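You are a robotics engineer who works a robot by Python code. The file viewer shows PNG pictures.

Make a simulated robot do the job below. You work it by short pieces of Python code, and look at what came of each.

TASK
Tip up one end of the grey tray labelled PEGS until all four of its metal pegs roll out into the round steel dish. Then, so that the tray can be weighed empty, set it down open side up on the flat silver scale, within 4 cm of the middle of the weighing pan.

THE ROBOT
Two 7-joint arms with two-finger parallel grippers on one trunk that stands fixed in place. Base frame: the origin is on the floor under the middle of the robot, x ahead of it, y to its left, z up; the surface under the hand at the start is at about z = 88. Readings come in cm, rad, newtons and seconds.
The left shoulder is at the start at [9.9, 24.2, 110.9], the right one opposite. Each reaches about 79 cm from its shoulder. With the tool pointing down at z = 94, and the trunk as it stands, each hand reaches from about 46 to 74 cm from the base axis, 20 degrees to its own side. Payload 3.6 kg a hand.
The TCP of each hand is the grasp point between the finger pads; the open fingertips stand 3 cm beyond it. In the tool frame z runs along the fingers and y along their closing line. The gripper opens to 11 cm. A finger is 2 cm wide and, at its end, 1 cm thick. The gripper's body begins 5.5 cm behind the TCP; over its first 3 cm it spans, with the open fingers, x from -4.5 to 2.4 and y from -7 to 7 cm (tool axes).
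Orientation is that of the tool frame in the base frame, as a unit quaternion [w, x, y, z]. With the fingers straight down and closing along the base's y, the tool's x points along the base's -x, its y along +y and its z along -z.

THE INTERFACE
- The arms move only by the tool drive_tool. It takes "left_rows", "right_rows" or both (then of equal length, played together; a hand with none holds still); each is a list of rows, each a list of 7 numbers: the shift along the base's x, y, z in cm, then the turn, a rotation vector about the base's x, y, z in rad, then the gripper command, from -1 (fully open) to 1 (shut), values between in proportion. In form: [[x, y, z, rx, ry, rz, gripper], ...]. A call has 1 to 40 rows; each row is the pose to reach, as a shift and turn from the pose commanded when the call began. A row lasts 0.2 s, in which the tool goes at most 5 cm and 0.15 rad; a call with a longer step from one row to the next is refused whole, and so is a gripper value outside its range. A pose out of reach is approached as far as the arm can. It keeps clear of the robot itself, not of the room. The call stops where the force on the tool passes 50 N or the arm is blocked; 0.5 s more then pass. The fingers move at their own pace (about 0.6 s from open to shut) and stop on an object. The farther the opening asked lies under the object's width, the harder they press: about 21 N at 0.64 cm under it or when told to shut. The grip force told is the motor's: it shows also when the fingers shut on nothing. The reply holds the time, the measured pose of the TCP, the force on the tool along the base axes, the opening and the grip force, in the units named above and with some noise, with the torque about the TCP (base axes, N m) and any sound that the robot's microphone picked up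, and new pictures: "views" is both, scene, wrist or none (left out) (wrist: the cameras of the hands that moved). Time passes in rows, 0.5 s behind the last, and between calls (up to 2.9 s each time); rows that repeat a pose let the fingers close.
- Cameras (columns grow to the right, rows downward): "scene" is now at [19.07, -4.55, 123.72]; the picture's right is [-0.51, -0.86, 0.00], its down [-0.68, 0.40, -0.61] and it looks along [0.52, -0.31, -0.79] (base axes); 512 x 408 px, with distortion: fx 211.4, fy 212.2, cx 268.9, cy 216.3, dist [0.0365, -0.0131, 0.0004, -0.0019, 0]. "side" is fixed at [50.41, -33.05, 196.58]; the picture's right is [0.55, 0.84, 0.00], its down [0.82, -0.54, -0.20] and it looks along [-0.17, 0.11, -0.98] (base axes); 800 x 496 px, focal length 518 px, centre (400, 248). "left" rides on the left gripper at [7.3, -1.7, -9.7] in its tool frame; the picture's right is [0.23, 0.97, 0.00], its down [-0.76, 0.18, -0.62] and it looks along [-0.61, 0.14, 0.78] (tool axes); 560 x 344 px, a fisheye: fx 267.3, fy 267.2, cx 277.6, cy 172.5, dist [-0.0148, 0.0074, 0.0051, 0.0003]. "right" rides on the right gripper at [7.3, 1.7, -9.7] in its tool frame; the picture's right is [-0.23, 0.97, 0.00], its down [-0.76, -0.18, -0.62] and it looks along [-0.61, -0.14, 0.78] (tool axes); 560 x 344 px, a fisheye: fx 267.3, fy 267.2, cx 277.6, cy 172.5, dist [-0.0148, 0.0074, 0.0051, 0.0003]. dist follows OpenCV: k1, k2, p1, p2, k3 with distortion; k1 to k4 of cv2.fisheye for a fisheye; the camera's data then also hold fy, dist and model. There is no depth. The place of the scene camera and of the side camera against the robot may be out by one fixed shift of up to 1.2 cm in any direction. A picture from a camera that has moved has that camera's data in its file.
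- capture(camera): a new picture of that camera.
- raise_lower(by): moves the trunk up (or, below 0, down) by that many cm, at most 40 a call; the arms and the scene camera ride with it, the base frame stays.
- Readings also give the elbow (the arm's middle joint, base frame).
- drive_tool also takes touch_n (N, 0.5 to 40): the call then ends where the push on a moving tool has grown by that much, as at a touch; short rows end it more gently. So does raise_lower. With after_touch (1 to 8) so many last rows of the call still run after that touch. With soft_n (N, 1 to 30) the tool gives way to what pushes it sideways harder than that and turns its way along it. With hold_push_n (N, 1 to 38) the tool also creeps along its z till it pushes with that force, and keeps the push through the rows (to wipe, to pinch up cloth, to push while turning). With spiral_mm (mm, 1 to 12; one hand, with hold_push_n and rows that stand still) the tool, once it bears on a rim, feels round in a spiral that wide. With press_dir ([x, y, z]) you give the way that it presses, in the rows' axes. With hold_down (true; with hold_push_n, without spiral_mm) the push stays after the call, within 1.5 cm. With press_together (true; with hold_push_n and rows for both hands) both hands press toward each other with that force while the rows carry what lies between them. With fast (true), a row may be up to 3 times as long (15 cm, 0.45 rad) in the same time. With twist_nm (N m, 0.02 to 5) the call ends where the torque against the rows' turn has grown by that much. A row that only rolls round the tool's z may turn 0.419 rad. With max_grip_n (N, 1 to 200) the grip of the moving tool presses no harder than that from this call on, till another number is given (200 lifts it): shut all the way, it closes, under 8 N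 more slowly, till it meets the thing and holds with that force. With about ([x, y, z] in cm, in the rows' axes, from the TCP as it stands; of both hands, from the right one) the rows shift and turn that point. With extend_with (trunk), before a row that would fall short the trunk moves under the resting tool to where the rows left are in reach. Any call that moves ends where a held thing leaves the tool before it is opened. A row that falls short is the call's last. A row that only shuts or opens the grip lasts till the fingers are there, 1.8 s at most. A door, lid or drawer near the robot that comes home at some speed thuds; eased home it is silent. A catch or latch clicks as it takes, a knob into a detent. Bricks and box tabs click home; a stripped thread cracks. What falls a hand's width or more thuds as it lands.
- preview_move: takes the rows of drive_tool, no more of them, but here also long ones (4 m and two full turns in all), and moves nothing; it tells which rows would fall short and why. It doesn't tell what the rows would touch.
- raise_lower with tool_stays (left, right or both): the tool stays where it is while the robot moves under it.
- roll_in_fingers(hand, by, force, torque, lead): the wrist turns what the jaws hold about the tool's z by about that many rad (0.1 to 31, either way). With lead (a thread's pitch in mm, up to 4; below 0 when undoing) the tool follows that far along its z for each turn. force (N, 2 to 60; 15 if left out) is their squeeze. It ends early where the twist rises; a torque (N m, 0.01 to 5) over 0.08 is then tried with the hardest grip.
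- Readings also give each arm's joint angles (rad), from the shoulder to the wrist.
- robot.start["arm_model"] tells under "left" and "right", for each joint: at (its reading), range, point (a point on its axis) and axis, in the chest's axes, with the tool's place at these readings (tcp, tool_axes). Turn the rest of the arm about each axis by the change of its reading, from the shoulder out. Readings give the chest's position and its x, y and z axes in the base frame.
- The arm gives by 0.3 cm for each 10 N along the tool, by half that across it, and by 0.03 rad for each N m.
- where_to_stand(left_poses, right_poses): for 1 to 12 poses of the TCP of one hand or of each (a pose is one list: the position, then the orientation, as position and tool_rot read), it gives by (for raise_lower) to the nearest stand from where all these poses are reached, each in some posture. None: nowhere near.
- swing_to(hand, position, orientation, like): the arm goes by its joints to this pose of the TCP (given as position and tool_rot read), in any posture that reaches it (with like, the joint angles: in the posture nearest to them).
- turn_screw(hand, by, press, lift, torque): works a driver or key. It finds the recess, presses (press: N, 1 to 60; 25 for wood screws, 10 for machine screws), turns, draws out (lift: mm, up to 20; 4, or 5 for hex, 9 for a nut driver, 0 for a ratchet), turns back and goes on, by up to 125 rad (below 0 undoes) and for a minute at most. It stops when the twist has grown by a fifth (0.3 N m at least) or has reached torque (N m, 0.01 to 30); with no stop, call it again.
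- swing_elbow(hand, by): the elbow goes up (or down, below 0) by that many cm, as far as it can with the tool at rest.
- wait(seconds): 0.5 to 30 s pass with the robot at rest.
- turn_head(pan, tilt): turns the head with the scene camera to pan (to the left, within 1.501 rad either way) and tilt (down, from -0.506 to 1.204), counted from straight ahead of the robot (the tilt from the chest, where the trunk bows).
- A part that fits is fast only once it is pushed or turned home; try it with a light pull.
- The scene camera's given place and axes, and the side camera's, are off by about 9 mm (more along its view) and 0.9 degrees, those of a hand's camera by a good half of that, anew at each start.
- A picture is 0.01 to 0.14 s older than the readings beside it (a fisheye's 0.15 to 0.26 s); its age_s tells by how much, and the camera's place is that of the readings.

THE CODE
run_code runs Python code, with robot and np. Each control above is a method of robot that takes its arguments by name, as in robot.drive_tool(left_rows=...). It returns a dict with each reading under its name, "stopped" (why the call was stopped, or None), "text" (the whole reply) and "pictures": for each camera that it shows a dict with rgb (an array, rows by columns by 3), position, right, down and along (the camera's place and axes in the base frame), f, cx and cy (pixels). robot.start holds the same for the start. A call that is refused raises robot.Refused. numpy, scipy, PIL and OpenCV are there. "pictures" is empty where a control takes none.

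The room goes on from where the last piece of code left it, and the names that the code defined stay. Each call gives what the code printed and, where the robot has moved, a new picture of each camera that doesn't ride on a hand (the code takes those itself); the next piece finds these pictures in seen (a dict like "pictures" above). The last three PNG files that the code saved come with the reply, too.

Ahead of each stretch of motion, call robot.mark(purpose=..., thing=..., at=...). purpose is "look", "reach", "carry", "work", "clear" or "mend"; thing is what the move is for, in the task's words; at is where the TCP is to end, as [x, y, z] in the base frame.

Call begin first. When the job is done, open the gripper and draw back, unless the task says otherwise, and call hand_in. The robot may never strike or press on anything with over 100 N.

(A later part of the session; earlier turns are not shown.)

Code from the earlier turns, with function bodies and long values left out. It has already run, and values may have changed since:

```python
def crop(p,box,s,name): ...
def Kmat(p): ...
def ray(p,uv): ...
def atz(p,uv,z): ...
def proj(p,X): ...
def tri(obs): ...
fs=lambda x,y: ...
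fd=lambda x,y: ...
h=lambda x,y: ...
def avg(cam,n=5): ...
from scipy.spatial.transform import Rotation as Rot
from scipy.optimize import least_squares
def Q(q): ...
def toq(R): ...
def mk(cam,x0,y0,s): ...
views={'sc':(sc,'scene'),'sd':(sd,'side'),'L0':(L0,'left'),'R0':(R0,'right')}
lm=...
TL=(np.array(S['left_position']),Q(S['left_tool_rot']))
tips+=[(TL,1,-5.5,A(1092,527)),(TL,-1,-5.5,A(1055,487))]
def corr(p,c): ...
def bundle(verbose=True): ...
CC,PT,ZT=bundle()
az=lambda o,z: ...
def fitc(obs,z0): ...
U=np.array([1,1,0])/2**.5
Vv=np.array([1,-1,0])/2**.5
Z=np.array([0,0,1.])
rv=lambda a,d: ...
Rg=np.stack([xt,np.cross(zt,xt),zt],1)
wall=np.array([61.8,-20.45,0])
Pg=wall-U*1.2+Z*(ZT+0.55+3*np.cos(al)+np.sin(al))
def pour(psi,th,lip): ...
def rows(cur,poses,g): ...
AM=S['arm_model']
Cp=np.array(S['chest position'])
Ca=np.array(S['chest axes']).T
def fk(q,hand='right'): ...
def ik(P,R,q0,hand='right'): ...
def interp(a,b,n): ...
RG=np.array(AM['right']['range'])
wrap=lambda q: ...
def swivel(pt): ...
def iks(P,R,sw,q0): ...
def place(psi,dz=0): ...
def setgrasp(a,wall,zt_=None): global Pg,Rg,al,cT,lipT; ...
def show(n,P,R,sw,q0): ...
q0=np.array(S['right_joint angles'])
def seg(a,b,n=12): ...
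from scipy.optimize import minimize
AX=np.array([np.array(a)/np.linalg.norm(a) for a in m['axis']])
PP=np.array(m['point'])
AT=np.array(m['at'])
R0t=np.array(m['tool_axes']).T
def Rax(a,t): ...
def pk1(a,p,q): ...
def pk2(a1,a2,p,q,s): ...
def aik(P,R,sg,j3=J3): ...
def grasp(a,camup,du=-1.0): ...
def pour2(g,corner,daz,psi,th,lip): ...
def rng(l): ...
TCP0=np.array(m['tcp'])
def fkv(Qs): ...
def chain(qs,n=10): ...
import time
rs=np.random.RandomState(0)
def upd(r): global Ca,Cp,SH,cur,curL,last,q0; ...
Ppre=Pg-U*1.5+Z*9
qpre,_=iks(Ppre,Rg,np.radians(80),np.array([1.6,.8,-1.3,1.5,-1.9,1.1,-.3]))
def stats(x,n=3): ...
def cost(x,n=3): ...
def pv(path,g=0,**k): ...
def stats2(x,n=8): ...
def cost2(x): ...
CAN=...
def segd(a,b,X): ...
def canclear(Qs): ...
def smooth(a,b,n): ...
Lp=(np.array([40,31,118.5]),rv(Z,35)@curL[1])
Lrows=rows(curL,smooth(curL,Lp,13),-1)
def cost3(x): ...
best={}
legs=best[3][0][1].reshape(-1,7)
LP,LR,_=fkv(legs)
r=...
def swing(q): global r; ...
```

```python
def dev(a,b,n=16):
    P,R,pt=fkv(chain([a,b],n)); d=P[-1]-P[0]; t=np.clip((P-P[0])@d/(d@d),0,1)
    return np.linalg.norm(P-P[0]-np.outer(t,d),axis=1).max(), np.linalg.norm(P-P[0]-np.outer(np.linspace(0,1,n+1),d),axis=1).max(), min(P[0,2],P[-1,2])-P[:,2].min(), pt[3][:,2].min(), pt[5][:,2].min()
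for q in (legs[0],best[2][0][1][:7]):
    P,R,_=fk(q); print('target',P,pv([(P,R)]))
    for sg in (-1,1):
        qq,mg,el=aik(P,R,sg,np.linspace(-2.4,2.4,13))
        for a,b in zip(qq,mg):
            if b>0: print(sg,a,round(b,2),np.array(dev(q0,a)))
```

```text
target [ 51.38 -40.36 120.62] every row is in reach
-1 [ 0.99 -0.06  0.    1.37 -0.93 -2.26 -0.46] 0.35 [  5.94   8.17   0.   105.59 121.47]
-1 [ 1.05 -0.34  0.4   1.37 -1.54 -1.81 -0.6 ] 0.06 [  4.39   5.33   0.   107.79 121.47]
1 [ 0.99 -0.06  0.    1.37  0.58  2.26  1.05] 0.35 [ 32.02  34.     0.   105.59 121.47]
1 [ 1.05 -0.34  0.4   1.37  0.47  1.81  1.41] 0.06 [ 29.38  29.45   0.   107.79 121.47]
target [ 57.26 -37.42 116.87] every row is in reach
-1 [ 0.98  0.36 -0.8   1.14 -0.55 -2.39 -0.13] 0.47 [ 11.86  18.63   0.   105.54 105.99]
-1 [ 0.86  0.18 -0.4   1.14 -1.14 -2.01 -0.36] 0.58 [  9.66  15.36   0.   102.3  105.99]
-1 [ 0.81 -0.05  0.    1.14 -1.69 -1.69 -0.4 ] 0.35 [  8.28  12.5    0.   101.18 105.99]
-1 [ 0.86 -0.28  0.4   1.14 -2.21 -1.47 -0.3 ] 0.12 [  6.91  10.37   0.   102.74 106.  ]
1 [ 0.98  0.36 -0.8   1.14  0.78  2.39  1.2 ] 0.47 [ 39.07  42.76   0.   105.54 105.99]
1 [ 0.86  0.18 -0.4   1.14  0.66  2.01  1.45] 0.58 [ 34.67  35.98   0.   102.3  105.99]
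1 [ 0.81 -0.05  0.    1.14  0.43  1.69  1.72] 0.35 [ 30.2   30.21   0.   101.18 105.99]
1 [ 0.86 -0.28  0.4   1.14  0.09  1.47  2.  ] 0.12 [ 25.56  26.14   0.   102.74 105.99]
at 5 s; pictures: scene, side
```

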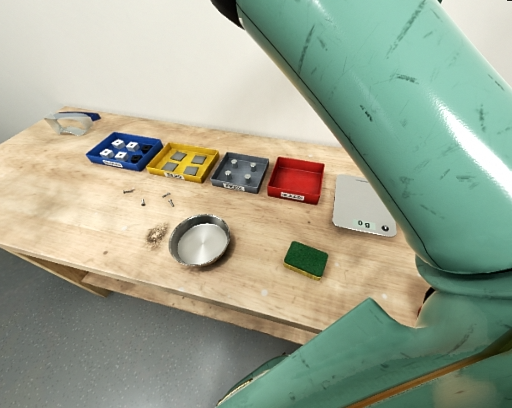

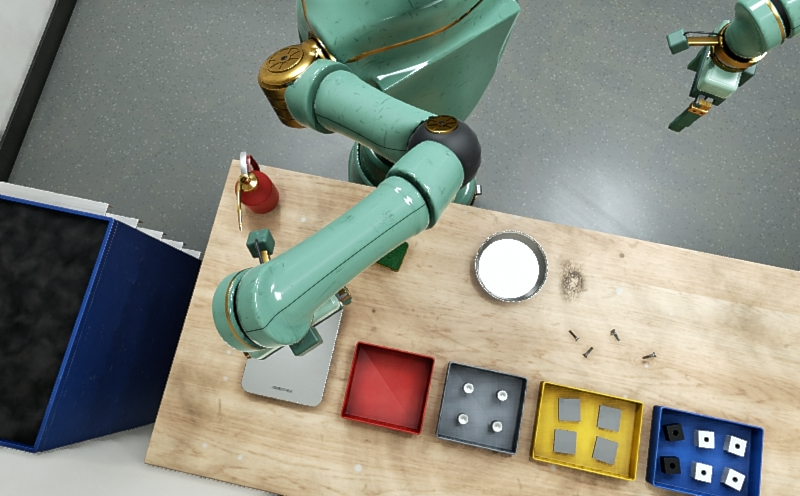

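```python
def fkj(q,hand='right'):
    m_=AM[hand]; R=np.eye(3); t=np.zeros(3); ps=[]; as_=[]
    for i in range(7):
        p=np.array(m_['point'][i]); a=np.array(m_['axis'][i]); a=a/np.linalg.norm(a); ps.append(Cp+Ca@(R@p+t)); as_.append(Ca@R@a)
        Ri=Rax(a,q[i]-m_['at'][i])[0]; t=t+R@(p-Ri@p); R=R@Ri
    P=Cp+Ca@(R@np.array(m_['tcp'])+t); as_=np.array(as_); ps=np.array(ps)
    return P,Ca@R@np.array(m_['tool_axes']).T,np.vstack([np.cross(as_,P-ps).T/100,as_.T]),ps
def track(q,path,hand='right',it=6):
    q=np.array(q,float); rg=np.array(AM[hand]['range']); out=[]
    for P,R in path:
        for k in range(it):
            p,r_,Jm,ps=fkj(q,hand); e=np.r_[(P-p)/100,Rot.from_matrix(R@r_.T).as_rotvec()]
            free=np.ones(7)
            for _ in range(3):
                Jf=Jm*free; dq=Jf.T@np.linalg.solve(Jf@Jf.T+1e-4*np.eye(6),e)
                bad=((q+dq<rg[:,0]+.03)&(dq<0))|((q+dq>rg[:,1]-.03)&(dq>0))
                if not bad.any(): break
                free[bad]=0
            q=q+dq*min(1,.15/max(1e-9,np.abs(dq).max()))
        out.append(np.r_[q,np.linalg.norm(e),ps[3]])
    return np.array(out)
print(track([2.18,0.019,-1.707,1.48,-1.632,1.82,-2.306],interp((np.array([40.8,-6.12,118.25]),TL[1]),Lp,30),'left')[-1],'actual',r['left_joint angles'])
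for nm,lg in (('3',best[3][0][1]),('2',best[2][0][1])):
    n=5 if nm=='3' else 7
    Qs=np.vstack([chain([q0,*lg.reshape(-1,7)],n),qpre]); P,R,pt=fkv(Qs); path=list(zip(P[1:],R[1:]))
    print(nm,len(path),pv(path))
    fine=[x for a,b in zip([cur]+path[:-1],path) for x in interp(a,b,4)]
    print(track(q0,fine)[3::4].round(2))
    print('  +pour',pv(path+[pour(-40,90,[55,-10,96]),pour(-65,120,[47,-4.4,94]),pour(-65,140,[47,-4.4,95])]))
```

```text
[  2.44   1.08  -2.01   1.99  -1.85   2.04  -2.37   0.    19.01  50.52 133.84] actual [2.428, 1.098, -1.99, 2.004, -1.866, 2.056, -2.368]
3 16 right hand would fall short: row 13 (row 13: the arm is stretched; short by 3.3 cm and 4.032 rad; another posture of the arm reaches the last pose; with extend_with the robot looks for a place from which the rows are in reach)
[[  2.02  -0.31   1.14   1.58  -1.17  -2.35  -0.47   0.    34.19 -17.29 134.6 ]
 [  1.85  -0.29   0.95   1.52  -1.25  -2.21  -0.5    0.    35.64 -17.39 130.12]
 [  1.64  -0.31   0.76   1.47  -1.34  -2.06  -0.54   0.    36.22 -16.49 124.08]
 [  1.38  -0.34   0.59   1.42  -1.45  -1.92  -0.57   0.    35.14 -15.22 116.49]
 [  1.06  -0.36   0.42   1.37  -1.57  -1.79  -0.6    0.    31.47 -14.31 108.02]
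 [  0.96  -0.31   0.33   1.42  -1.58  -1.63  -0.61   0.    30.2  -15.57 105.39]
 [  0.85  -0.24   0.22   1.46  -1.6   -1.46  -0.63   0.    28.56 -17.26 102.68]
 [  0.75  -0.16   0.12   1.51  -1.61  -1.29  -0.66   0.    26.53 -19.41 100.07]
 [  0.64  -0.07   0.01   1.55  -1.62  -1.12  -0.7    0.    24.11 -22.02  97.76]
 [  0.53   0.04  -0.09   1.6   -1.62  -0.95  -0.75   0.    21.36 -25.05  95.92]
 [  0.61   0.18  -0.19   1.52  -1.51  -0.59  -0.87   0.    23.2  -29.1   97.52]
 [  0.7    0.32  -0.32   1.44  -1.19  -0.23  -1.2    0.    24.86 -33.26  99.94]
 [  0.95   0.63  -0.8    1.36  -0.73  -0.08  -1.32   0.    26.92 -40.8  106.98]
 [  1.27   0.77  -1.3    1.29  -0.64   0.22  -1.25   0.    28.4  -43.97 114.14]
 [  1.47   0.82  -1.59   1.21  -0.76   0.67  -1.21   0.    28.82 -44.91 118.28]
 [  1.97   0.76  -2.28   1.56  -1.27   0.49  -0.39   0.    29.56 -44.01 128.21]]
  +pour right hand would fall short: row 13, 17, 18, 19 (row 13: the arm is stretched; short by 3.3 cm and 4.032 rad; another posture of the arm reaches the last pose; with extend_with the robot looks for a place from which the rows are in reach)
2 15 right hand would fall short: row 11 (row 11: the arm is stretched; short by 3.9 cm and 4.782 rad; another posture of the arm reaches the last pose; with extend_with the robot looks for a place from which the rows are in reach)
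[[  2.    -0.3    1.14   1.56  -1.19  -2.36  -0.45   0.    34.43 -17.32 134.  ]
 [  1.84  -0.26   0.95   1.49  -1.29  -2.22  -0.46   0.    35.95 -18.36 129.65]
 [  1.66  -0.23   0.78   1.42  -1.39  -2.09  -0.46   0.    36.71 -18.95 124.74]
 [  1.48  -0.21   0.61   1.35  -1.5   -1.95  -0.45   0.    36.55 -19.26 119.23]
 [  1.27  -0.19   0.44   1.28  -1.62  -1.83  -0.44   0.    35.22 -19.51 113.25]
 [  1.05  -0.16   0.27   1.21  -1.73  -1.72  -0.41   0.    32.46 -19.96 107.12]
 [  0.81  -0.12   0.11   1.14  -1.84  -1.61  -0.39   0.    28.12 -20.82 101.35]
 [  0.84  -0.01  -0.01   1.15  -1.81  -1.23  -0.49   0.    28.75 -23.85 101.75]
 [  0.86   0.11  -0.14   1.16  -1.77  -0.84  -0.59   0.    29.18 -27.04 102.41]
 [  0.89   0.22  -0.25   1.17  -1.73  -0.46  -0.7    0.    29.35 -30.25 103.33]
 [  0.9    0.29  -0.28   1.19  -1.65  -0.02  -0.95   0.    29.22 -32.31 103.92]
 [  0.9    0.35  -0.28   1.2   -1.91   0.44  -0.9    0.    28.84 -33.99 104.25]
 [  0.92   0.49  -0.42   1.21  -1.86   0.79  -0.95   0.    28.05 -37.91 105.81]
 [  0.95   0.63  -0.55   1.22  -1.8    1.15  -1.03   0.    26.88 -41.42 107.6 ]
 [  1.05   0.76  -0.87   1.56  -2.27   1.33  -0.59   0.    26.49 -44.06 110.5 ]]
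  +pour right hand would fall short: row 11, 16, 17, 18 (row 11: the arm is stretched; short by 3.9 cm and 4.782 rad; another posture of the arm reaches the last pose; with extend_with the robot looks for a place from which the rows are in reach)
at 5 s; pictures: scene, side
```

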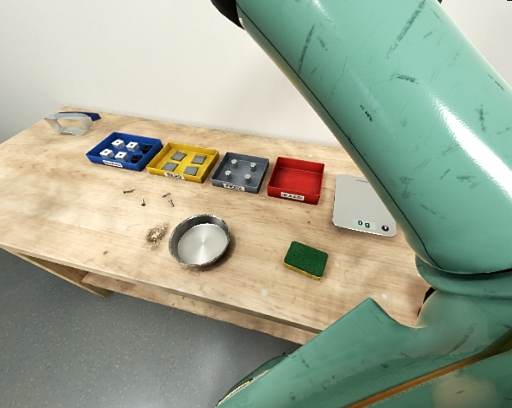

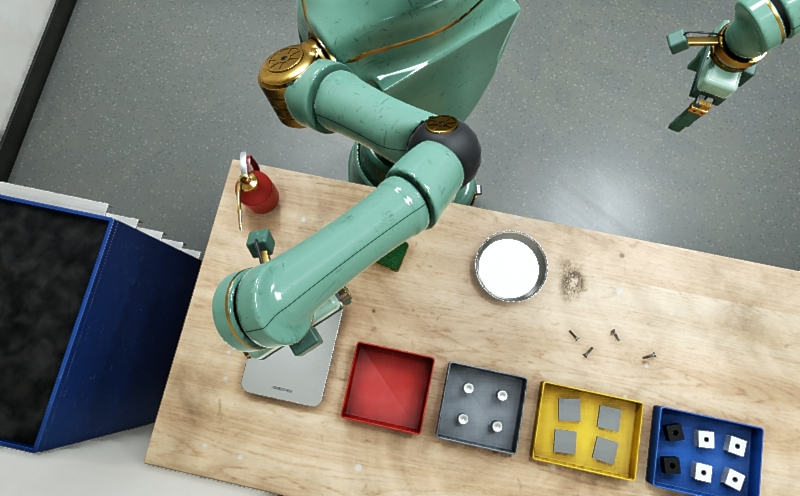

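```python
def rows(cur,poses,g):
    gs=g if hasattr(g,'__len__') else [g]*len(poses); out=[]; prev=np.zeros(3)
    for (p,R),gg in zip(poses,gs):
        v=Rot.from_matrix(R@cur[1].T).as_rotvec(); n=np.linalg.norm(v)
        if n>1e-6: v=min([v+k*2*np.pi*v/n for k in (-1,0,1)],key=lambda w:np.linalg.norm(w-prev))
        prev=v; out.append([*map(float,p-cur[0]),*map(float,v),float(gg)])
    return out
def fkvj(Qs):
    n=len(Qs); R=np.tile(np.eye(3),(n,1,1)); t=np.zeros((n,3)); pts=[]; ax=[]
    for i in range(7):
        pts.append(Cp+(R@PP[i]+t)@Ca.T); ax.append(R@AX[i]@Ca.T); Ri=Rax(AX[i],Qs[:,i]-AT[i])
        t=t+np.einsum('nij,nj->ni',R,PP[i]-Ri@PP[i]); R=R@Ri
    P=Cp+(R@TCP0+t)@Ca.T
    Jm=np.stack([np.c_[np.cross(a,P-p)/100,a] for a,p in zip(ax,pts)],2)
    return P,Ca@R@R0t,pts,Jm
qpre,_=iks(Ppre,Rg,np.radians(88),np.array([1.6,.8,-1.3,1.5,-1.9,1.1,-.3]))
N=14
def resid(x):
    Qs=np.vstack([q0,x.reshape(-1,7)]); Qm=(Qs[1:]+Qs[:-1])/2
    P,R,pt,Jm=fkvj(np.vstack([Qs,Qm])); P=P[:N+1];R=R[:N+1];pt=[p[:N+1] for p in pt]
    Uu,ss,Vt=np.linalg.svd(Jm[N+1:]); nl=Vt[:,-1]; dq=np.diff(Qs,axis=0); mx=lambda a:np.maximum(0,a)
    cc=np.minimum(segd(pt[1],pt[3],CAN),segd(pt[3],pt[5],CAN))
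    return np.r_[(np.diff(P,axis=0)*.45).ravel(),(np.diff(R,axis=0)*2.2).ravel(),(dq*1.8).ravel(),(nl*(nl*dq).sum(1)[:,None]*30).ravel(),
      mx(103-pt[3][:,2]),mx(107-pt[5][:,2]),mx(P@Vv-75),mx(100-P[:,2]),mx(10.5-cc),10*mx(RG[:,0]+.12-Qs[2:]).ravel(),10*mx(Qs[2:]-RG[:,1]+.12).ravel(),30*mx(.09-ss[:,-1]),
      (P[-1]-Ppre)*3,(R[-1]-Rg).ravel()*40,(Qs[-1]-qpre)*3,(np.diff(Qs,2,axis=0)*2).ravel()]
sols=[]
for x0 in (chain([q0,best[2][0][1][:7],qpre],7)[1:], chain([q0,np.array([1.2,.3,-.4,1.9,.3,-2.5,-.3]),qpre],7)[1:], chain([q0,np.array([1.6,-.2,1.3,1.6,-2,-.5,-.3]),qpre],7)[1:]):
    o=least_squares(resid,x0.ravel(),max_nfev=45); sols.append(o); print(o.cost)
o=min(sols,key=lambda o:o.cost)
Qs=np.vstack([q0,o.x.reshape(-1,7)]); P,R,pt=fkv(Qs); print(np.c_[Qs,P,R[:,:,2],pt[3],pt[5]].round(1),np.linalg.norm(np.diff(P,axis=0),axis=1).sum())
P,R,pt=fkv(chain(list(Qs),4)); print(track(q0,list(zip(P[1:],R[1:])))[3::4].round(2))
P,R,pt=fkv(chain(list(Qs),2)); reach=list(zip(P[1:],R[1:])); print(pv(reach+[(Pg,Rg)]))
```

```text
44.84166612031744
44.84170936833786
44.84174331663624
[[  2.2  -0.4   1.3   1.6  -1.1  -2.5  -0.4  38.8 -41.6 130.1  -0.    0.   -1.   32.2 -15.8 137.8  38.8 -41.6 149.1]
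 [  1.9  -0.4   1.1   1.4  -1.3  -2.4  -0.5  43.1 -41.9 129.6  -0.3  -0.4  -0.9  34.6 -14.4 130.8  48.1 -34.7 146.5]
 [  1.7  -0.4   0.9   1.2  -1.4  -2.2  -0.5  47.4 -41.9 128.9  -0.4  -0.7  -0.6  35.7 -14.7 124.1  55.6 -28.7 139.9]
 [  1.4  -0.3   0.7   1.1  -1.6  -2.1  -0.5  51.3 -40.6 127.9  -0.4  -0.9  -0.2  35.4 -15.2 117.8  59.4 -23.8 131.4]
 [  1.2  -0.3   0.4   1.1  -1.8  -1.9  -0.4  54.9 -38.7 126.8  -0.3  -0.9   0.2  34.1 -16.  112.4  60.4 -20.8 123.6]
 [  1.1  -0.2   0.2   1.1  -1.9  -1.7  -0.4  58.4 -36.4 125.7  -0.1  -0.9   0.5  32.5 -17.8 108.   60.  -19.7 116.9]
 [  1.   -0.1   0.1   1.1  -2.   -1.4  -0.4  61.9 -34.2 124.5   0.1  -0.7   0.7  31.  -21.2 104.6  59.1 -20.8 111.3]
 [  0.9   0.1  -0.1   1.1  -2.1  -1.2  -0.4  65.2 -31.9 123.4   0.4  -0.4   0.8  29.6 -26.1 102.8  58.1 -23.9 107.7]
 [  0.9   0.3  -0.3   1.1  -2.2  -0.9  -0.3  68.  -29.6 121.9   0.6  -0.1   0.8  28.2 -32.3 102.8  56.6 -28.3 106.7]
 [  0.9   0.5  -0.6   1.2  -2.3  -0.6  -0.2  69.7 -27.1 118.7   0.8   0.2   0.6  27.2 -37.4 104.4  55.3 -31.2 107. ]
 [  1.    0.6  -0.8   1.3  -2.3  -0.3  -0.1  71.1 -24.6 115.5   0.9   0.4   0.3  27.3 -41.2 107.9  54.8 -32.4 109.3]
 [  1.2   0.8  -1.2   1.4  -2.3   0.2  -0.1  69.9 -23.3 111.9   0.9   0.5  -0.1  27.4 -45.1 114.2  53.3 -32.2 114.3]
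 [  1.4   0.9  -1.3   1.6  -2.2   0.5  -0.2  66.7 -22.9 108.    0.8   0.4  -0.4  27.  -46.4 116.8  51.6 -31.2 116.1]
 [  1.4   0.9  -1.4   1.6  -2.1   0.8  -0.3  63.4 -22.6 104.1   0.6   0.4  -0.6  27.1 -46.6 117.9  51.2 -30.7 116.2]
 [  1.4   0.9  -1.5   1.5  -1.9   1.   -0.4  60.1 -22.2 100.2   0.4   0.4  -0.8  27.6 -46.1 118.   51.8 -30.5 115.2]] 61.80118112720227
[[  1.83  -0.37   1.     1.42  -1.1   -2.49  -0.42   0.    35.27 -15.26 129.24]
 [  1.59  -0.33   0.75   1.21  -1.25  -2.36  -0.44   0.    36.11 -16.06 122.57]
 [  1.37  -0.27   0.49   1.1   -1.41  -2.19  -0.45   0.    35.61 -17.02 116.43]
 [  1.2   -0.21   0.26   1.07  -1.53  -1.98  -0.46   0.    34.28 -18.33 111.33]
 [  1.06  -0.12   0.05   1.06  -1.62  -1.77  -0.46   0.    32.7  -20.57 107.38]
 [  0.96   0.01  -0.15   1.06  -1.71  -1.54  -0.45   0.    31.17 -24.16 104.67]
 [  0.91   0.19  -0.35   1.08  -1.81  -1.29  -0.42   0.    29.88 -28.97 103.61]
 [  0.9    0.4   -0.55   1.15  -1.89  -0.98  -0.38   0.    28.54 -34.83 104.35]
 [  0.94   0.57  -0.75   1.22  -1.97  -0.68  -0.34   0.    27.53 -39.31 106.34]
 [  1.06   0.69  -0.94   1.28  -2.03  -0.34  -0.32   0.    27.6  -42.18 109.57]
 [  1.11   0.77  -0.95   1.44  -2.17   0.3   -0.43   0.    27.03 -44.17 111.62]
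 [  1.16   0.82  -1.02   1.56  -2.27   0.68  -0.35   0.    26.56 -45.39 113.03]
 [  1.21   0.85  -1.1    1.58  -2.19   0.93  -0.39   0.    26.63 -45.8  114.1 ]
 [  1.24   0.84  -1.17   1.55  -2.06   1.13  -0.48   0.    27.07 -45.53 114.48]]
every row is in reach
at 5 s; pictures: scene, side
```

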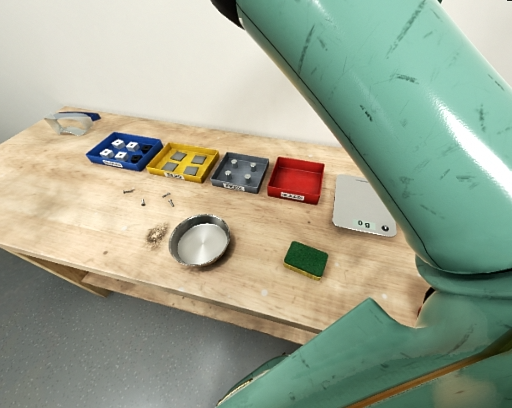

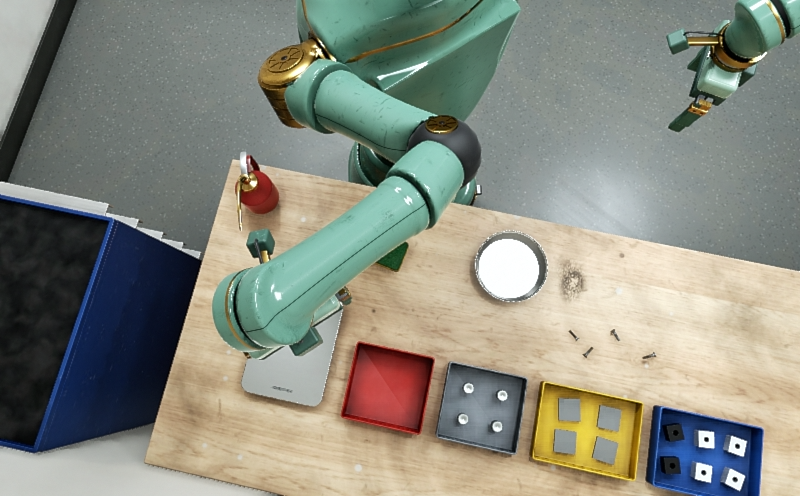

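```python
Qreach=Qs.copy()
DC=np.array([46.97,-4.4,0])
def dirv(psi): return np.array([np.cos(np.radians(psi)),np.sin(np.radians(psi)),0])
def lipz(th): return np.interp(th,[0,15,30,60,80,120,135,150],[96,95.5,94.8,93.6,92.8,92.6,94,97])
def pp(psi,th,dz=0): return pour(psi,th,DC-2*dirv(psi)+Z*(lipz(th)+dz))
def poly(ks,step=2.0):
    out=[]
    for a,b in zip(ks[:-1],ks[1:]):
        n=int(max(np.linalg.norm(b[0]-a[0])/step,Rot.from_matrix(b[1]@a[1].T).magnitude()/.08))+1; out.append(interp(a,b,n))
    return out
def sim(q,ks,names=None):
    for i,sg_ in enumerate(poly(ks)):
        T=track(q,sg_,it=4); q=T[-1,:7]
        print('  ',names[i] if names else i,q,'err %.3f mg %.2f'%(T[:,7].max(),np.minimum(T[:,:7]-RG[:,0],RG[:,1]-T[:,:7]).min()),'el',T[-1,8:].round(0),'can %.0f'%canclear(T[:,:7]).min(),'tcp',sg_[-1][0].round(0))
    return q
qa=np.array([1.24,0.84,-1.17,1.55,-2.06,1.13,-0.48])
for p0,p1 in ((-65,-65),(-30,-70),(50,-70)):
    print(p0,p1); ps=lambda th:np.interp(th,[10,110],[p0,p1])
    ths=[10,30,50,70,90,110,125,140,110,70]
    ks=[(Ppre,Rg),(Pg,Rg),(Pg+Z*7,Rg)]+[pp(ps(t),t) for t in ths]+[place(0,9),place(0)]
    sim(qa,ks,['g','lift']+ths+['over','on'])
```

```text
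-65 -65
   g [ 1.1   0.73 -1.19  1.37 -2.06  0.95 -0.53] err 0.000 mg 0.79 el [ 28. -43. 110.] can 9 tcp [ 61. -21.  91.]
   lift [ 1.22  0.78 -1.18  1.48 -2.07  1.1  -0.49] err 0.000 mg 0.79 el [ 28. -44. 113.] can 9 tcp [ 61. -21.  98.]
   10 [ 1.59 -0.26 -1.73  1.47 -2.81  1.97  1.51] err 0.000 mg 0.04 el [ 35. -13. 120.] can 10 tcp [43. 14. 99.]
   30 [ 1.5  -0.01 -1.47  1.68 -2.73  1.84  1.55] err 0.000 mg 0.06 el [ 37. -21. 118.] can 24 tcp [ 44.  12. 104.]
   50 [ 1.34  0.21 -1.2   1.8  -2.57  1.67  1.51] err 0.000 mg 0.15 el [ 36. -28. 114.] can 21 tcp [ 46.   8. 107.]
   70 [ 1.14  0.36 -0.92  1.81 -2.29  1.49  1.39] err 0.000 mg 0.34 el [ 32. -33. 109.] can 17 tcp [ 48.   4. 109.]
   90 [ 0.94  0.43 -0.67  1.71 -1.95  1.39  1.17] err 0.000 mg 0.63 el [ 29. -36. 105.] can 14 tcp [ 50.  -2. 109.]
   110 [ 0.8   0.42 -0.49  1.49 -1.63  1.43  0.88] err 0.000 mg 0.82 el [ 26. -36. 102.] can 13 tcp [ 53.  -7. 108.]
   125 [ 0.75  0.37 -0.4   1.27 -1.44  1.54  0.68] err 0.000 mg 0.77 el [ 26. -34. 101.] can 14 tcp [ 54. -10. 106.]
   140 [ 0.74  0.31 -0.34  1.05 -1.31  1.69  0.53] err 0.000 mg 0.72 el [ 26. -33. 101.] can 15 tcp [ 55. -13. 105.]
   110 [ 0.8   0.42 -0.5   1.49 -1.62  1.42  0.88] err 0.000 mg 0.73 el [ 26. -36. 102.] can 13 tcp [ 53.  -7. 108.]
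   70 [ 1.15  0.37 -0.94  1.81 -2.27  1.47  1.4 ] err 0.000 mg 0.59 el [ 33. -33. 110.] can 13 tcp [ 48.   4. 109.]
   over [ 1.02  2.03 -1.39  2.04 -0.99  0.81 -1.46] err 0.000 mg 0.21 el [ -3. -53. 130.] can 6 tcp [ 31. -48. 102.]
   on [ 1.06  1.87 -1.65  1.93 -0.88  0.6  -1.59] err 0.000 mg 0.49 el [  1. -55. 127.] can 11 tcp [ 31. -48.  93.]
-30 -70
   g [ 1.1   0.73 -1.19  1.37 -2.06  0.95 -0.53] err 0.000 mg 0.79 el [ 28. -43. 110.] can 9 tcp [ 61. -21.  91.]
   lift [ 1.22  0.78 -1.18  1.48 -2.07  1.1  -0.49] err 0.000 mg 0.79 el [ 28. -44. 113.] can 9 tcp [ 61. -21.  98.]
   10 [ 1.65  0.01 -1.81  2.12 -2.83  1.76  1.45] err 0.000 mg 0.03 el [ 37. -22. 121.] can 10 tcp [33.  8. 99.]
   30 [ 1.54  0.17 -1.52  2.01 -2.53  1.63  1.37] err 0.000 mg 0.09 el [ 37. -27. 119.] can 23 tcp [ 37.   9. 104.]
   50 [ 1.41  0.3  -1.28  1.88 -2.26  1.52  1.29] err 0.000 mg 0.39 el [ 36. -31. 116.] can 20 tcp [ 42.   7. 107.]
   70 [ 1.24  0.41 -1.05  1.77 -2.02  1.4   1.22] err 0.000 mg 0.65 el [ 33. -34. 112.] can 17 tcp [ 46.   4. 109.]
   90 [ 1.04  0.5  -0.82  1.67 -1.77  1.29  1.13] err 0.000 mg 0.76 el [ 30. -37. 108.] can 13 tcp [ 50.  -1. 109.]
   110 [ 0.79  0.52 -0.58  1.59 -1.5   1.21  0.99] err 0.000 mg 0.85 el [ 25. -38. 103.] can 11 tcp [ 52.  -7. 108.]
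   125 [ 0.7   0.47 -0.47  1.39 -1.29  1.33  0.74] err 0.000 mg 0.87 el [ 24. -37. 101.] can 11 tcp [ 54. -11. 106.]
   140 [ 0.67  0.4  -0.39  1.19 -1.14  1.49  0.58] err 0.000 mg 0.80 el [ 24. -35. 100.] can 13 tcp [ 55. -13. 105.]
   110 [ 0.8   0.53 -0.6   1.59 -1.49  1.2   0.99] err 0.000 mg 0.82 el [ 25. -39. 103.] can 11 tcp [ 52.  -7. 108.]
   70 [ 1.25  0.42 -1.06  1.77 -2.    1.39  1.23] err 0.000 mg 0.75 el [ 33. -35. 112.] can 11 tcp [ 46.   4. 109.]
   over [ 1.15  2.03 -1.46  2.04 -1.08  0.86 -1.41] err 0.000 mg 0.21 el [ -4. -53. 129.] can 8 tcp [ 31. -48. 102.]
   on [ 1.18  1.87 -1.74  1.93 -0.96  0.63 -1.55] err 0.000 mg 0.49 el [ -0. -55. 126.] can 11 tcp [ 31. -48.  93.]
50 -70
   g [ 1.1   0.73 -1.19  1.37 -2.06  0.95 -0.53] err 0.000 mg 0.79 el [ 28. -43. 110.] can 9 tcp [ 61. -21.  91.]
   lift [ 1.22  0.78 -1.18  1.48 -2.07  1.1  -0.49] err 0.000 mg 0.79 el [ 28. -44. 113.] can 9 tcp [ 61. -21.  98.]
   10 [ 1.19  1.09 -1.31  2.29 -1.87  1.38 -0.91] err 0.000 mg 0.22 el [ 21. -51. 116.] can 7 tcp [ 32. -16.  99.]
   30 [ 1.35  0.73 -1.29  2.27 -1.99  1.66 -0.12] err 0.000 mg 0.20 el [ 30. -43. 116.] can 8 tcp [ 31.  -8. 104.]
   50 [ 1.37  0.46 -1.22  1.94 -1.89  1.77  0.28] err 0.000 mg 0.28 el [ 34. -36. 115.] can 13 tcp [ 35.  -1. 107.]
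   70 [ 1.3   0.37 -1.08  1.61 -1.77  1.73  0.52] err 0.000 mg 0.62 el [ 34. -33. 113.] can 17 tcp [ 42.   2. 109.]
   90 [ 1.12  0.41 -0.86  1.47 -1.66  1.56  0.75] err 0.000 mg 0.78 el [ 32. -35. 109.] can 16 tcp [ 49.  -1. 109.]
   110 [ 0.78  0.51 -0.56  1.59 -1.53  1.23  0.99] err 0.000 mg 0.84 el [ 25. -38. 103.] can 11 tcp [ 52.  -7. 108.]
   125 [ 0.69  0.45 -0.44  1.39 -1.32  1.35  0.75] err 0.000 mg 0.85 el [ 24. -37. 101.] can 12 tcp [ 54. -11. 106.]
   140 [ 0.66  0.38 -0.37  1.19 -1.17  1.5   0.59] err 0.000 mg 0.78 el [ 24. -35. 100.] can 13 tcp [ 55. -13. 105.]
   110 [ 0.78  0.51 -0.57  1.59 -1.52  1.22  0.99] err 0.000 mg 0.80 el [ 25. -38. 103.] can 11 tcp [ 52.  -7. 108.]
   70 [ 1.3   0.37 -1.09  1.61 -1.77  1.73  0.52] err 0.000 mg 0.77 el [ 34. -33. 113.] can 11 tcp [ 42.   2. 109.]
   over [ 1.14  2.03 -1.46  2.04 -1.07  0.86 -1.42] err 0.000 mg 0.24 el [ -4. -53. 129.] can 8 tcp [ 31. -48. 102.]
   on [ 1.17  1.87 -1.74  1.93 -0.96  0.63 -1.55] err 0.000 mg 0.49 el [ -0. -55. 126.] can 11 tcp [ 31. -48.  93.]
at 5 s; pictures: none, as the robot has not moved
```

```python
def resample(path,dp=3.0,dr=0.13,ease=(True,True),nmin=1):
    c=np.r_[0,np.cumsum([max(np.linalg.norm(b[0]-a[0])/dp,Rot.from_matrix(b[1]@a[1].T).magnitude()/dr,1e-9) for a,b in zip(path[:-1],path[1:])])]
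    head=[.35,.7] if ease[0] else []; tail=[.7,.35] if ease[1] else []
    n=max(nmin,int(np.ceil(c[-1]-sum(head)-sum(tail)))); w=np.cumsum(head+[1]*n+tail); w=w/w[-1]*c[-1]; out=[]
    for s in w:
        i=min(np.searchsorted(c,s)-1,len(path)-2); t=(s-c[i])/(c[i+1]-c[i]); a,b=path[i],path[i+1]
        out.append((a[0]+(b[0]-a[0])*t,Rot.from_rotvec(Rot.from_matrix(b[1]@a[1].T).as_rotvec()*t).as_matrix()@a[1]))
    return out
cmd=cur
def drive(poses,g,**k):
    global r,cmd
    r=robot.drive_tool(right_rows=rows(cmd,poses,g),**k); upd(r)
    cmd=poses[-1] if not r['stopped'] else cur
    print('t',r['clock'],'stop',r['stopped'],'n',len(poses),'pos',cur[0],'err',cur[0]-poses[-1][0],'rot %.3f'%Rot.from_matrix(cur[1]@poses[-1][1].T).magnitude(),'q',q0,'el',r['right_elbow'],'F',r['right_wrist_force'],'M',r['right_moment'],'gap',r['right_finger_gap'],r['right_gripper_force'])
    for l in r['text'].split('\n'):
        if not l.startswith(('left_','right_','clock','chest','head','trunk')): print('   ',l)
    return r
gopen=lambda cm:1-2*cm/11
P,R,pt=fkv(chain(list(Qreach),4)); full=[cur]+list(zip(P[1:-1],R[1:-1]))+[(Ppre,Rg)]
pa=resample(full[:29],ease=(True,False)); pb=resample(full[28:],ease=(False,True))
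for st,p_ in ((cur,pa),(pa[-1],pb)):
    rr=np.array(rows(st,p_,0)); print(len(rr),np.linalg.norm(np.diff(np.vstack([np.zeros(7),rr])[:,3:6],axis=0),axis=1).max())
robot.mark(purpose='reach',thing='grey tray labelled PEGS',at=[float(x) for x in Pg])
drive(pa,-1)
if not r['stopped'] and np.abs(q0-[0.9,.15,-.25,1.08,-1.95,-1.25,-.41]).max()<.35:
    drive(pb,[-1]*6+[gopen(3.0)]*(len(pb)-6))
    R1=avg('right',4); T1=cur; crop(R1,(0,0,560,344),2.6,'a.png')
```

```text
24 0.1401460492950168
21 0.13102082257449907
t 11.2 stop None n 24 pos [ 65.05 -31.74 123.42] err [-0.14  0.2   0.06] rot 0.004 q [ 0.91  0.2  -0.38  1.1  -1.76 -1.3  -0.44] el [29.58, -29.28, 103.65] F [0.1, -0.3, 0.4] M [-0.02, -0.01, 0.03] gap 11.04 0.1
    right joints allow a turn about the tool's z of: [3.316, -2.618]
t 15.7 stop None n 21 pos [ 59.8  -22.03 100.12] err [-0.23  0.19  0.  ] rot 0.001 q [ 1.22  0.84 -1.13  1.56 -2.1   1.16 -0.48] el [26.51, -45.13, 114.0] F [0.1, 0.7, -0.8] M [-0.01, 0.01, -0.02] gap 3.02 0.1
    right joints allow a turn about the tool's z of: [4.014, -2.618]
at 16 s; pictures: scene, side, a.png
```

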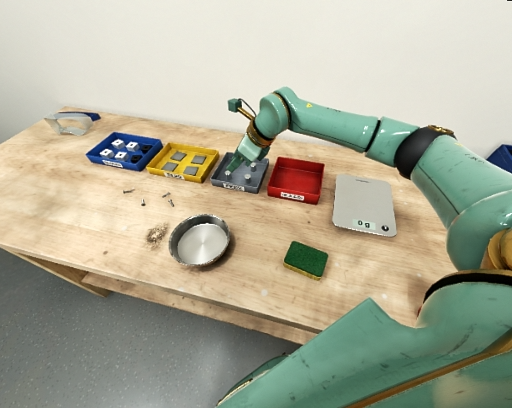

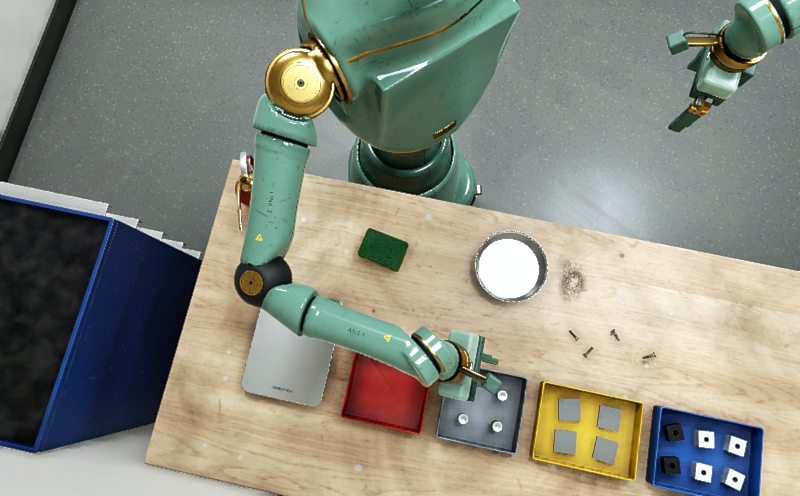

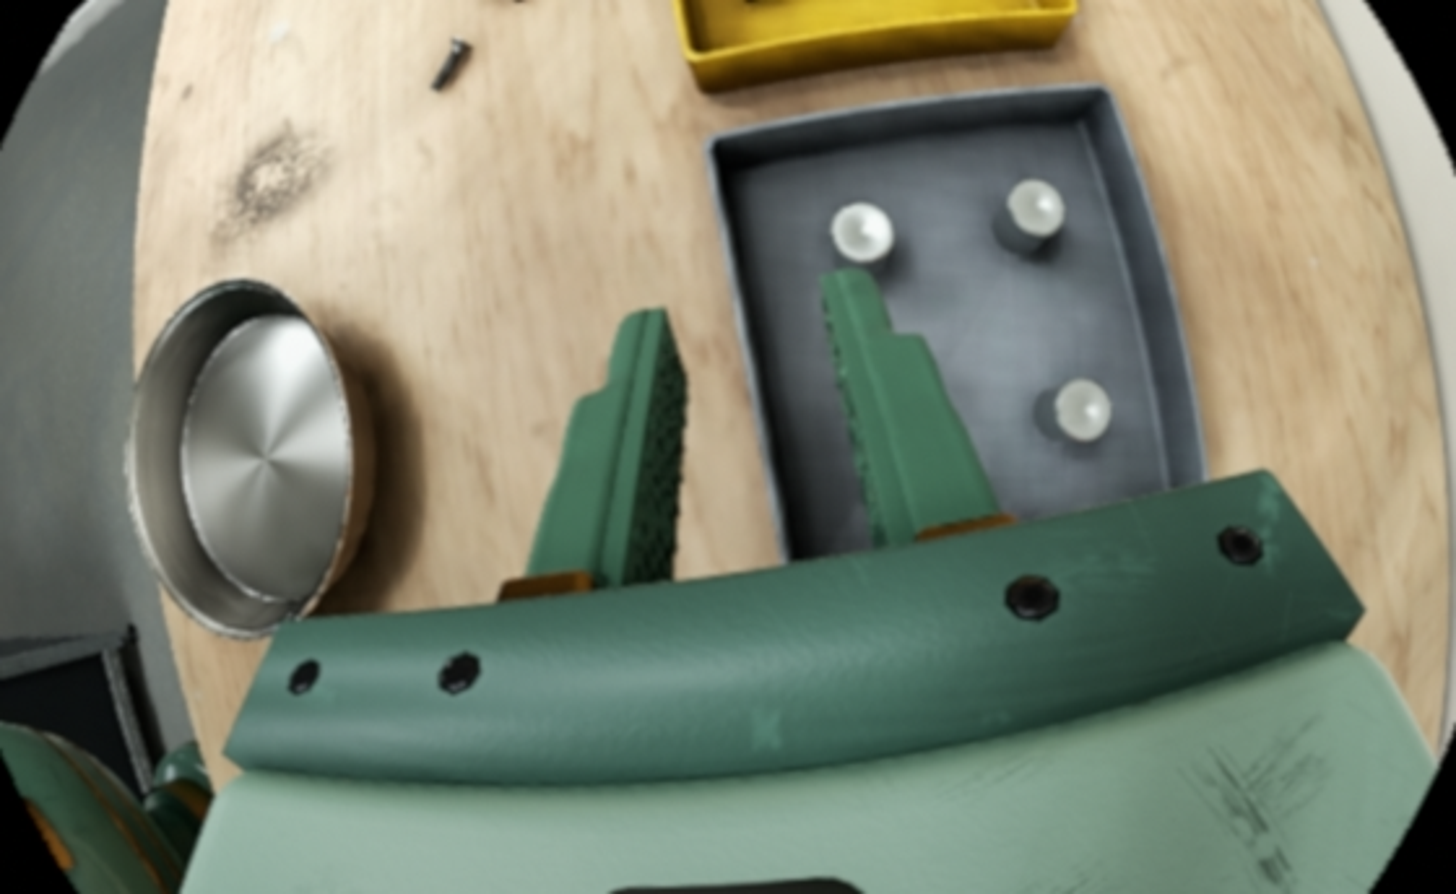

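```python
views['R1']=(R1,'right'); M_=mk('R1',0,0,2.6)
add={'pegNL':M_(862,232),'pegFL':M_(1036,209),'pegFR':M_(1083,409),'nearL':M_(711,142),'farL':M_(1106,88),'dishc':M_(266,461),'sr1':M_(451,65),'s10':M_(187,92),'s9':M_(279,31)}
Rc=corr(R1,CC['right'])
for k,o in add.items():
    print(k,np.array(o[1]),proj(Rc,PT[k])[0]); lm[k][1].append(o)
g2=r['right_finger_gap']/2
tips+=[(T1,1,-g2,M_(665,308)),(T1,-1,-g2,M_(687,378)),(T1,1,g2,M_(821,276))]
CC,PT,ZT=bundle()
V={k:corr(p,CC[c]) for k,(p,c) in views.items()}
zr=np.mean([PT[k][2] for k in ('nearL','farL','farR')])
for o in [M_(711,142),M_(724,240),M_(745,360),M_(767,470),M_(786,555),M_(1106,88),M_(1166,260),M_(1207,470)]:
    p=az(o,zr); print(p,'u %.2f v %.2f'%((p-wall)@U,(p-wall)@Vv))
for o in [M_(1083,120),M_(1135,310),M_(1167,480)]:
    print('floor edge',[round((az(o,z)-wall)@Vv,2) for z in (87.6,87.9,88.2)])
print('peg dia',np.linalg.norm(az(M_(832,232),90.4)-az(M_(893,232),90.4)))
```

```text
pegNL [331.04  88.73] [340.21  80.58]
pegFL [397.96  79.88] [406.55  72.01]
pegFR [416.04 156.81] [424.24 150.61]
nearL [272.96  54.12] [280.68  45.73]
farL [424.88  33.35] [432.85  27.42]
dishc [101.81 176.81] [107.31 167.61]
sr1 [172.96  24.5 ] [178.65  15.91]
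s10 [71.42 34.88] [75.14 27.65]
s9 [106.81  11.42] [110.97   3.52]
rms 0.6968490346830307 max 3.933750258164916 zt 87.74963766354905 tip [0.2  0.92 2.96]
scene [ 0.64 -0.87 -1.45] [-0.54  0.22  0.05]
side [ 0.05 -0.26 -0.58] [ 0.54 -0.67 -0.19]
left [ 0.18 -0.07 -0.17] [0.05 0.95 0.45]
right [-0.65  0.34  0.37] [ 0.47  0.1  -0.36]
dishc [46.16 -4.29 88.94]
logo [ 41.51 -57.01  89.55]
pegNL [ 66.42 -20.61  90.48]
pegNR [ 61.64 -25.48  90.51]
pegFL [ 70.66 -24.86  90.35]
pegFR [ 65.97 -29.68  90.27]
nearL [ 66.41 -14.71  90.43]
nearR [ 55.41 -25.76  90.85]
farL [ 76.71 -24.82  90.25]
farR [ 65.8  -35.82  90.29]
redNL [ 53.28 -28.25  92.07]
redNR [ 42.22 -39.13  91.94]
redFL [ 63.26 -38.35  91.84]
redFR [ 52.42 -49.2   91.99]
[ 66.46 -14.66  90.32] u 7.39 v -0.80
[ 63.79 -17.05  90.32] u 3.82 v -1.00
[ 60.95 -19.84  90.32] u -0.17 v -1.03
[ 58.52 -22.36  90.32] u -3.67 v -0.96
[ 56.69 -24.38  90.32] u -6.39 v -0.83
[ 76.7  -24.78  90.32] u 7.47 v 13.59
[ 72.23 -29.62  90.32] u 0.89 v 13.86
[ 67.17 -34.81  90.32] u -6.36 v 13.95
floor edge [np.float64(13.63), np.float64(13.47), np.float64(13.31)]
floor edge [np.float64(13.56), np.float64(13.4), np.float64(13.25)]
floor edge [np.float64(13.69), np.float64(13.53), np.float64(13.37)]
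peg dia 1.9508506205520992
at 16 s; pictures: none, as the robot has not moved
```

```python
wall0=wall.copy(); wall=wall0-0.95*Vv-0.35*U
setgrasp(38,wall); print(Pg)
off=cur[0]-cmd[0]; cmd=(cmd[0]+np.array([-.18,.19,0.02]),cmd[1])
robot.mark(purpose='reach',thing='grey tray labelled PEGS',at=[float(x) for x in Pg])
drive(smooth(cmd,(np.r_[Pg[:2],94.4],Rg),4),gopen(3.0))
robot.capture(camera='right')
R2=avg('right',4); T2=cur; crop(R2,(0,0,560,344),2.6,'a.png'); print({a:b for a,b in R2.items() if a!='rgb'})
crop(seen['scene'],(195,120,305,205),9,'b.png')
```

```text
[ 60.17 -20.73  91.28]
t 17.0 stop None n 4 pos [ 60.08 -20.86  94.32] err [-0.09 -0.13 -0.08] rot 0.004 q [ 1.12  0.77 -1.15  1.48 -2.12  1.04 -0.47] el [27.23, -44.14, 110.98] F [-0.3, 0.1, -0.4] M [0.01, 0.0, 0.0] gap 3.02 0.2
    right joints allow a turn about the tool's z of: [4.014, -2.618]
{'position': array([ 61.22, -22.39, 106.44]), 'right': array([ 0.56, -0.82, -0.14]), 'down': array([-0.82, -0.57,  0.02]), 'along': array([-0.1 ,  0.1 , -0.99]), 'f': 267.3, 'cx': 277.6, 'cy': 172.5, 'fy': 267.2, 'dist': array([-0.01,  0.01,  0.01,  0.  ]), 'model': 'fisheye', 'age_s': 0.181}
at 17 s; pictures: scene, side, a.png, b.png
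```

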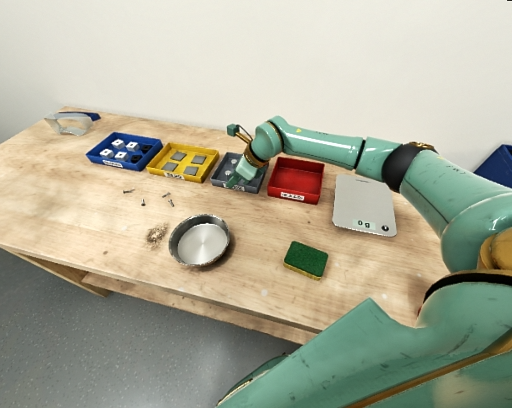

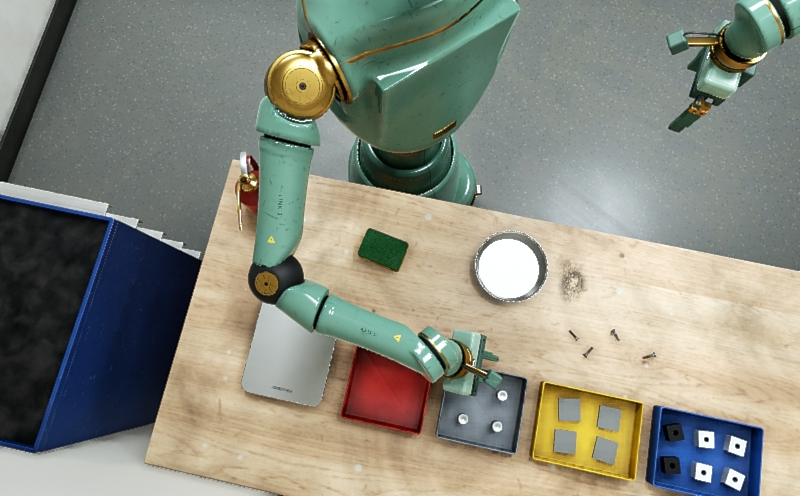

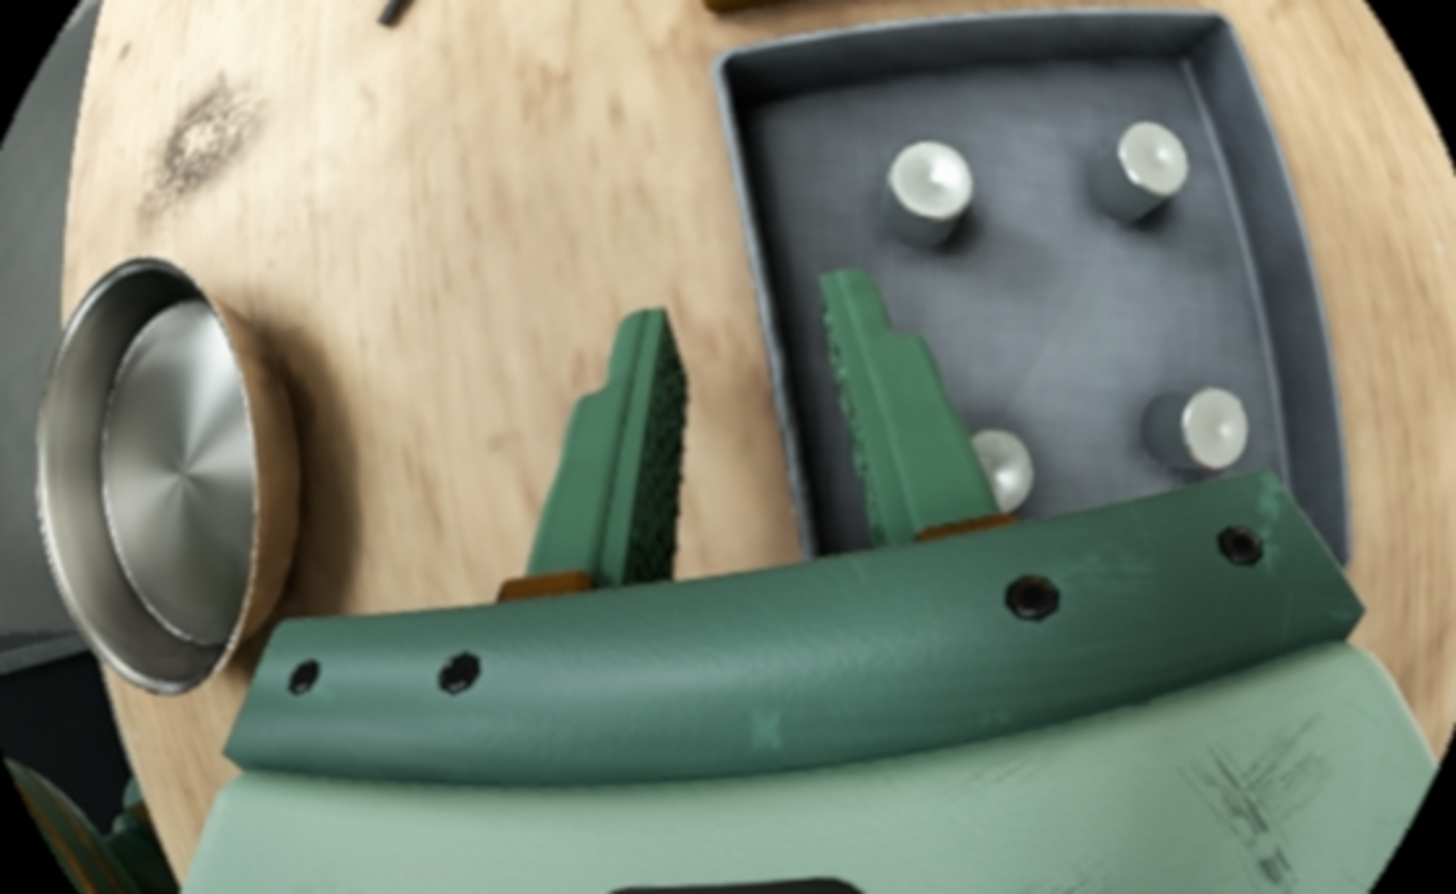

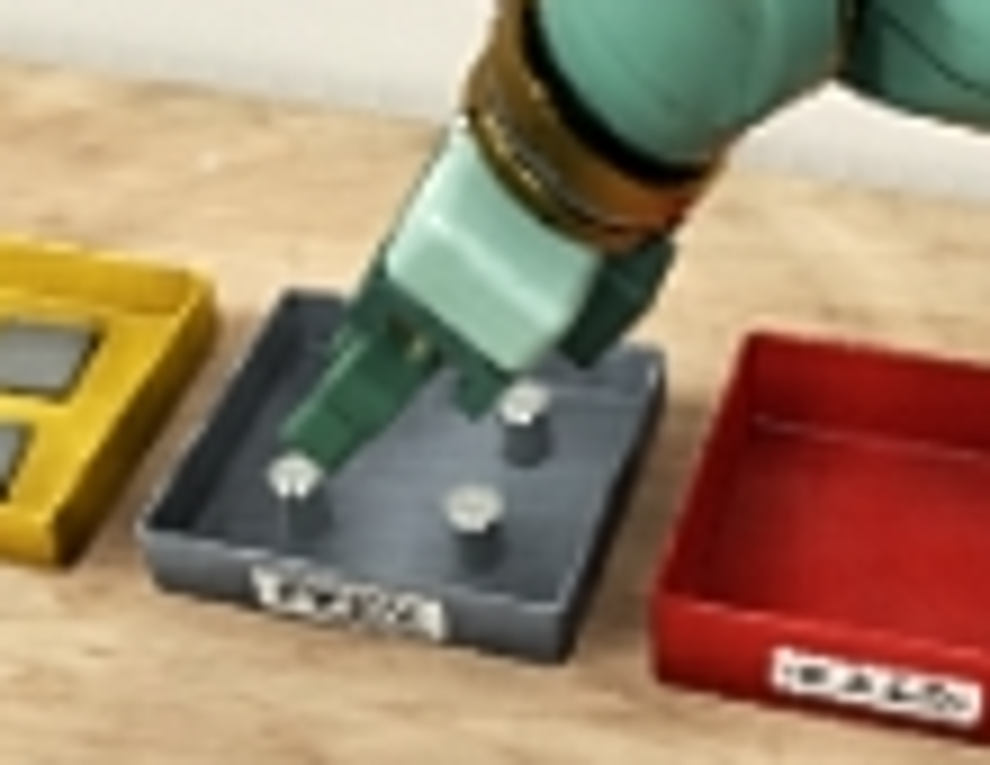

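```python
views['R2']=(R2,'right'); N_=mk('R2',0,0,2.6)
add={'pegNL':N_(931,180),'pegFL':N_(1153,159),'pegFR':N_(1215,427),'nearL':N_(721,61),'farL':N_(1222,14),'dishc':N_(185,475),'s10':N_(126,50)}
Rc=corr(R2,CC['right'])
for k,o in add.items():
    print(k,np.array(o[1]),proj(Rc,PT[k])[0],'stereo',tri([(Rc,o[1]),(V['R1'],lm[k][1][-1][1])])); lm[k][1].append(o)
CC,PT,ZT=bundle()
V={k:corr(p,CC[c]) for k,(p,c) in views.items()}
zr=np.mean([PT[k][2] for k in ('nearL','farL','farR')])
for o in [N_(721,61),N_(738,200),N_(768,350),N_(790,460),N_(808,552),N_(1222,14),N_(1302,250),N_(1347,480)]:
    p=az(o,zr); print(p,'u %.2f v %.2f'%((p-wall)@U,(p-wall)@Vv))
for T,sx,y,(v_,uv) in tips: print(v_,np.array(uv)-proj(V[v_],T[0]+T[1]@[sx*.95,y,3])[0])
crop(seen['scene'],(195,120,305,205),9,'b.png')
```

```text
pegNL [357.58  68.73] [348.99  76.96] stereo (array([ 64.75, -21.25,  96.27]), [0.03, 0.03])
pegFL [442.96  60.65] [433.35  67.92] stereo (array([ 68.64, -24.43,  94.57]), [0.09, 0.09])
pegFR [466.81 163.73] [456.33 168.43] stereo (array([ 65.26, -28.57,  93.63]), [0.18, 0.18])
nearL [276.81  22.96] [270.9   32.35] stereo (array([ 65.01, -16.86,  95.52]), [0.16, 0.16])
farL [469.5    4.88] [460.65  13.63] stereo (array([ 73.6 , -24.4 ,  94.41]), [0.07, 0.07])
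dishc [ 70.65 182.19] [ 69.27 186.85] stereo (array([45.43, -3.08, 87.61]), [0.27, 0.27])
s10 [47.96 18.73] [46.08 25.06] stereo (array([57.7 , 14.9 , 89.41]), [0.46, 0.46])
rms 1.8109438473883055 max 10.038203239410185 zt 88.20407691408175 tip [-0.11  0.9   2.91]
scene [ 0.38 -1.13 -1.13] [-0.28  0.51  0.52]
side [-0.09  0.07  0.03] [ 0.6  -0.48  0.35]
left [0.25 0.14 0.06] [-0.14  0.28  0.75]
right [-0.58  0.68  0.68] [ 0.81 -0.07  0.1 ]
dishc [46.67 -4.48 89.01]
logo [ 41.44 -56.74  90.  ]
pegNL [ 66.49 -21.02  90.96]
pegNR [ 61.66 -25.74  90.94]
pegFL [ 70.54 -25.24  91.01]
pegFR [ 65.84 -29.94  90.89]
nearL [ 66.53 -15.14  90.87]
nearR [ 55.49 -25.95  91.27]
farL [ 76.45 -25.29  90.89]
farR [ 65.67 -36.02  90.81]
redNL [ 53.38 -28.4   92.44]
redNR [ 42.28 -39.07  92.3 ]
redFL [ 63.12 -38.49  92.33]
redFR [ 52.28 -49.12  92.48]
[ 66.76 -15.13  90.85] u 7.62 v 0.69
[ 63.83 -17.62  90.85] u 3.79 v 0.38
[ 61.31 -20.13  90.85] u 0.23 v 0.37
[ 59.6  -21.87  90.85] u -2.21 v 0.40
[ 58.18 -23.34  90.85] u -4.25 v 0.43
[ 76.99 -25.26  90.85] u 7.69 v 15.10
[ 71.81 -30.1   90.85] u 0.60 v 14.85
[ 67.61 -34.53  90.85] u -5.49 v 15.01
L0 [-1.06  1.87]
L0 [-1.24  1.59]
L0 [0.09 3.  ]
L0 [0.29 1.98]
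R0 [0.46 1.51]
R0 [-0.2   0.65]
R0 [0.25 3.82]
R0 [-0.09  3.9 ]
sc [ 1.49 -1.07]
sc [ 1.47 -1.1 ]
R1 [2.02 4.97]
R1 [0.95 1.45]
R1 [4.06 4.9 ]
at 17 s; pictures: b.png
```

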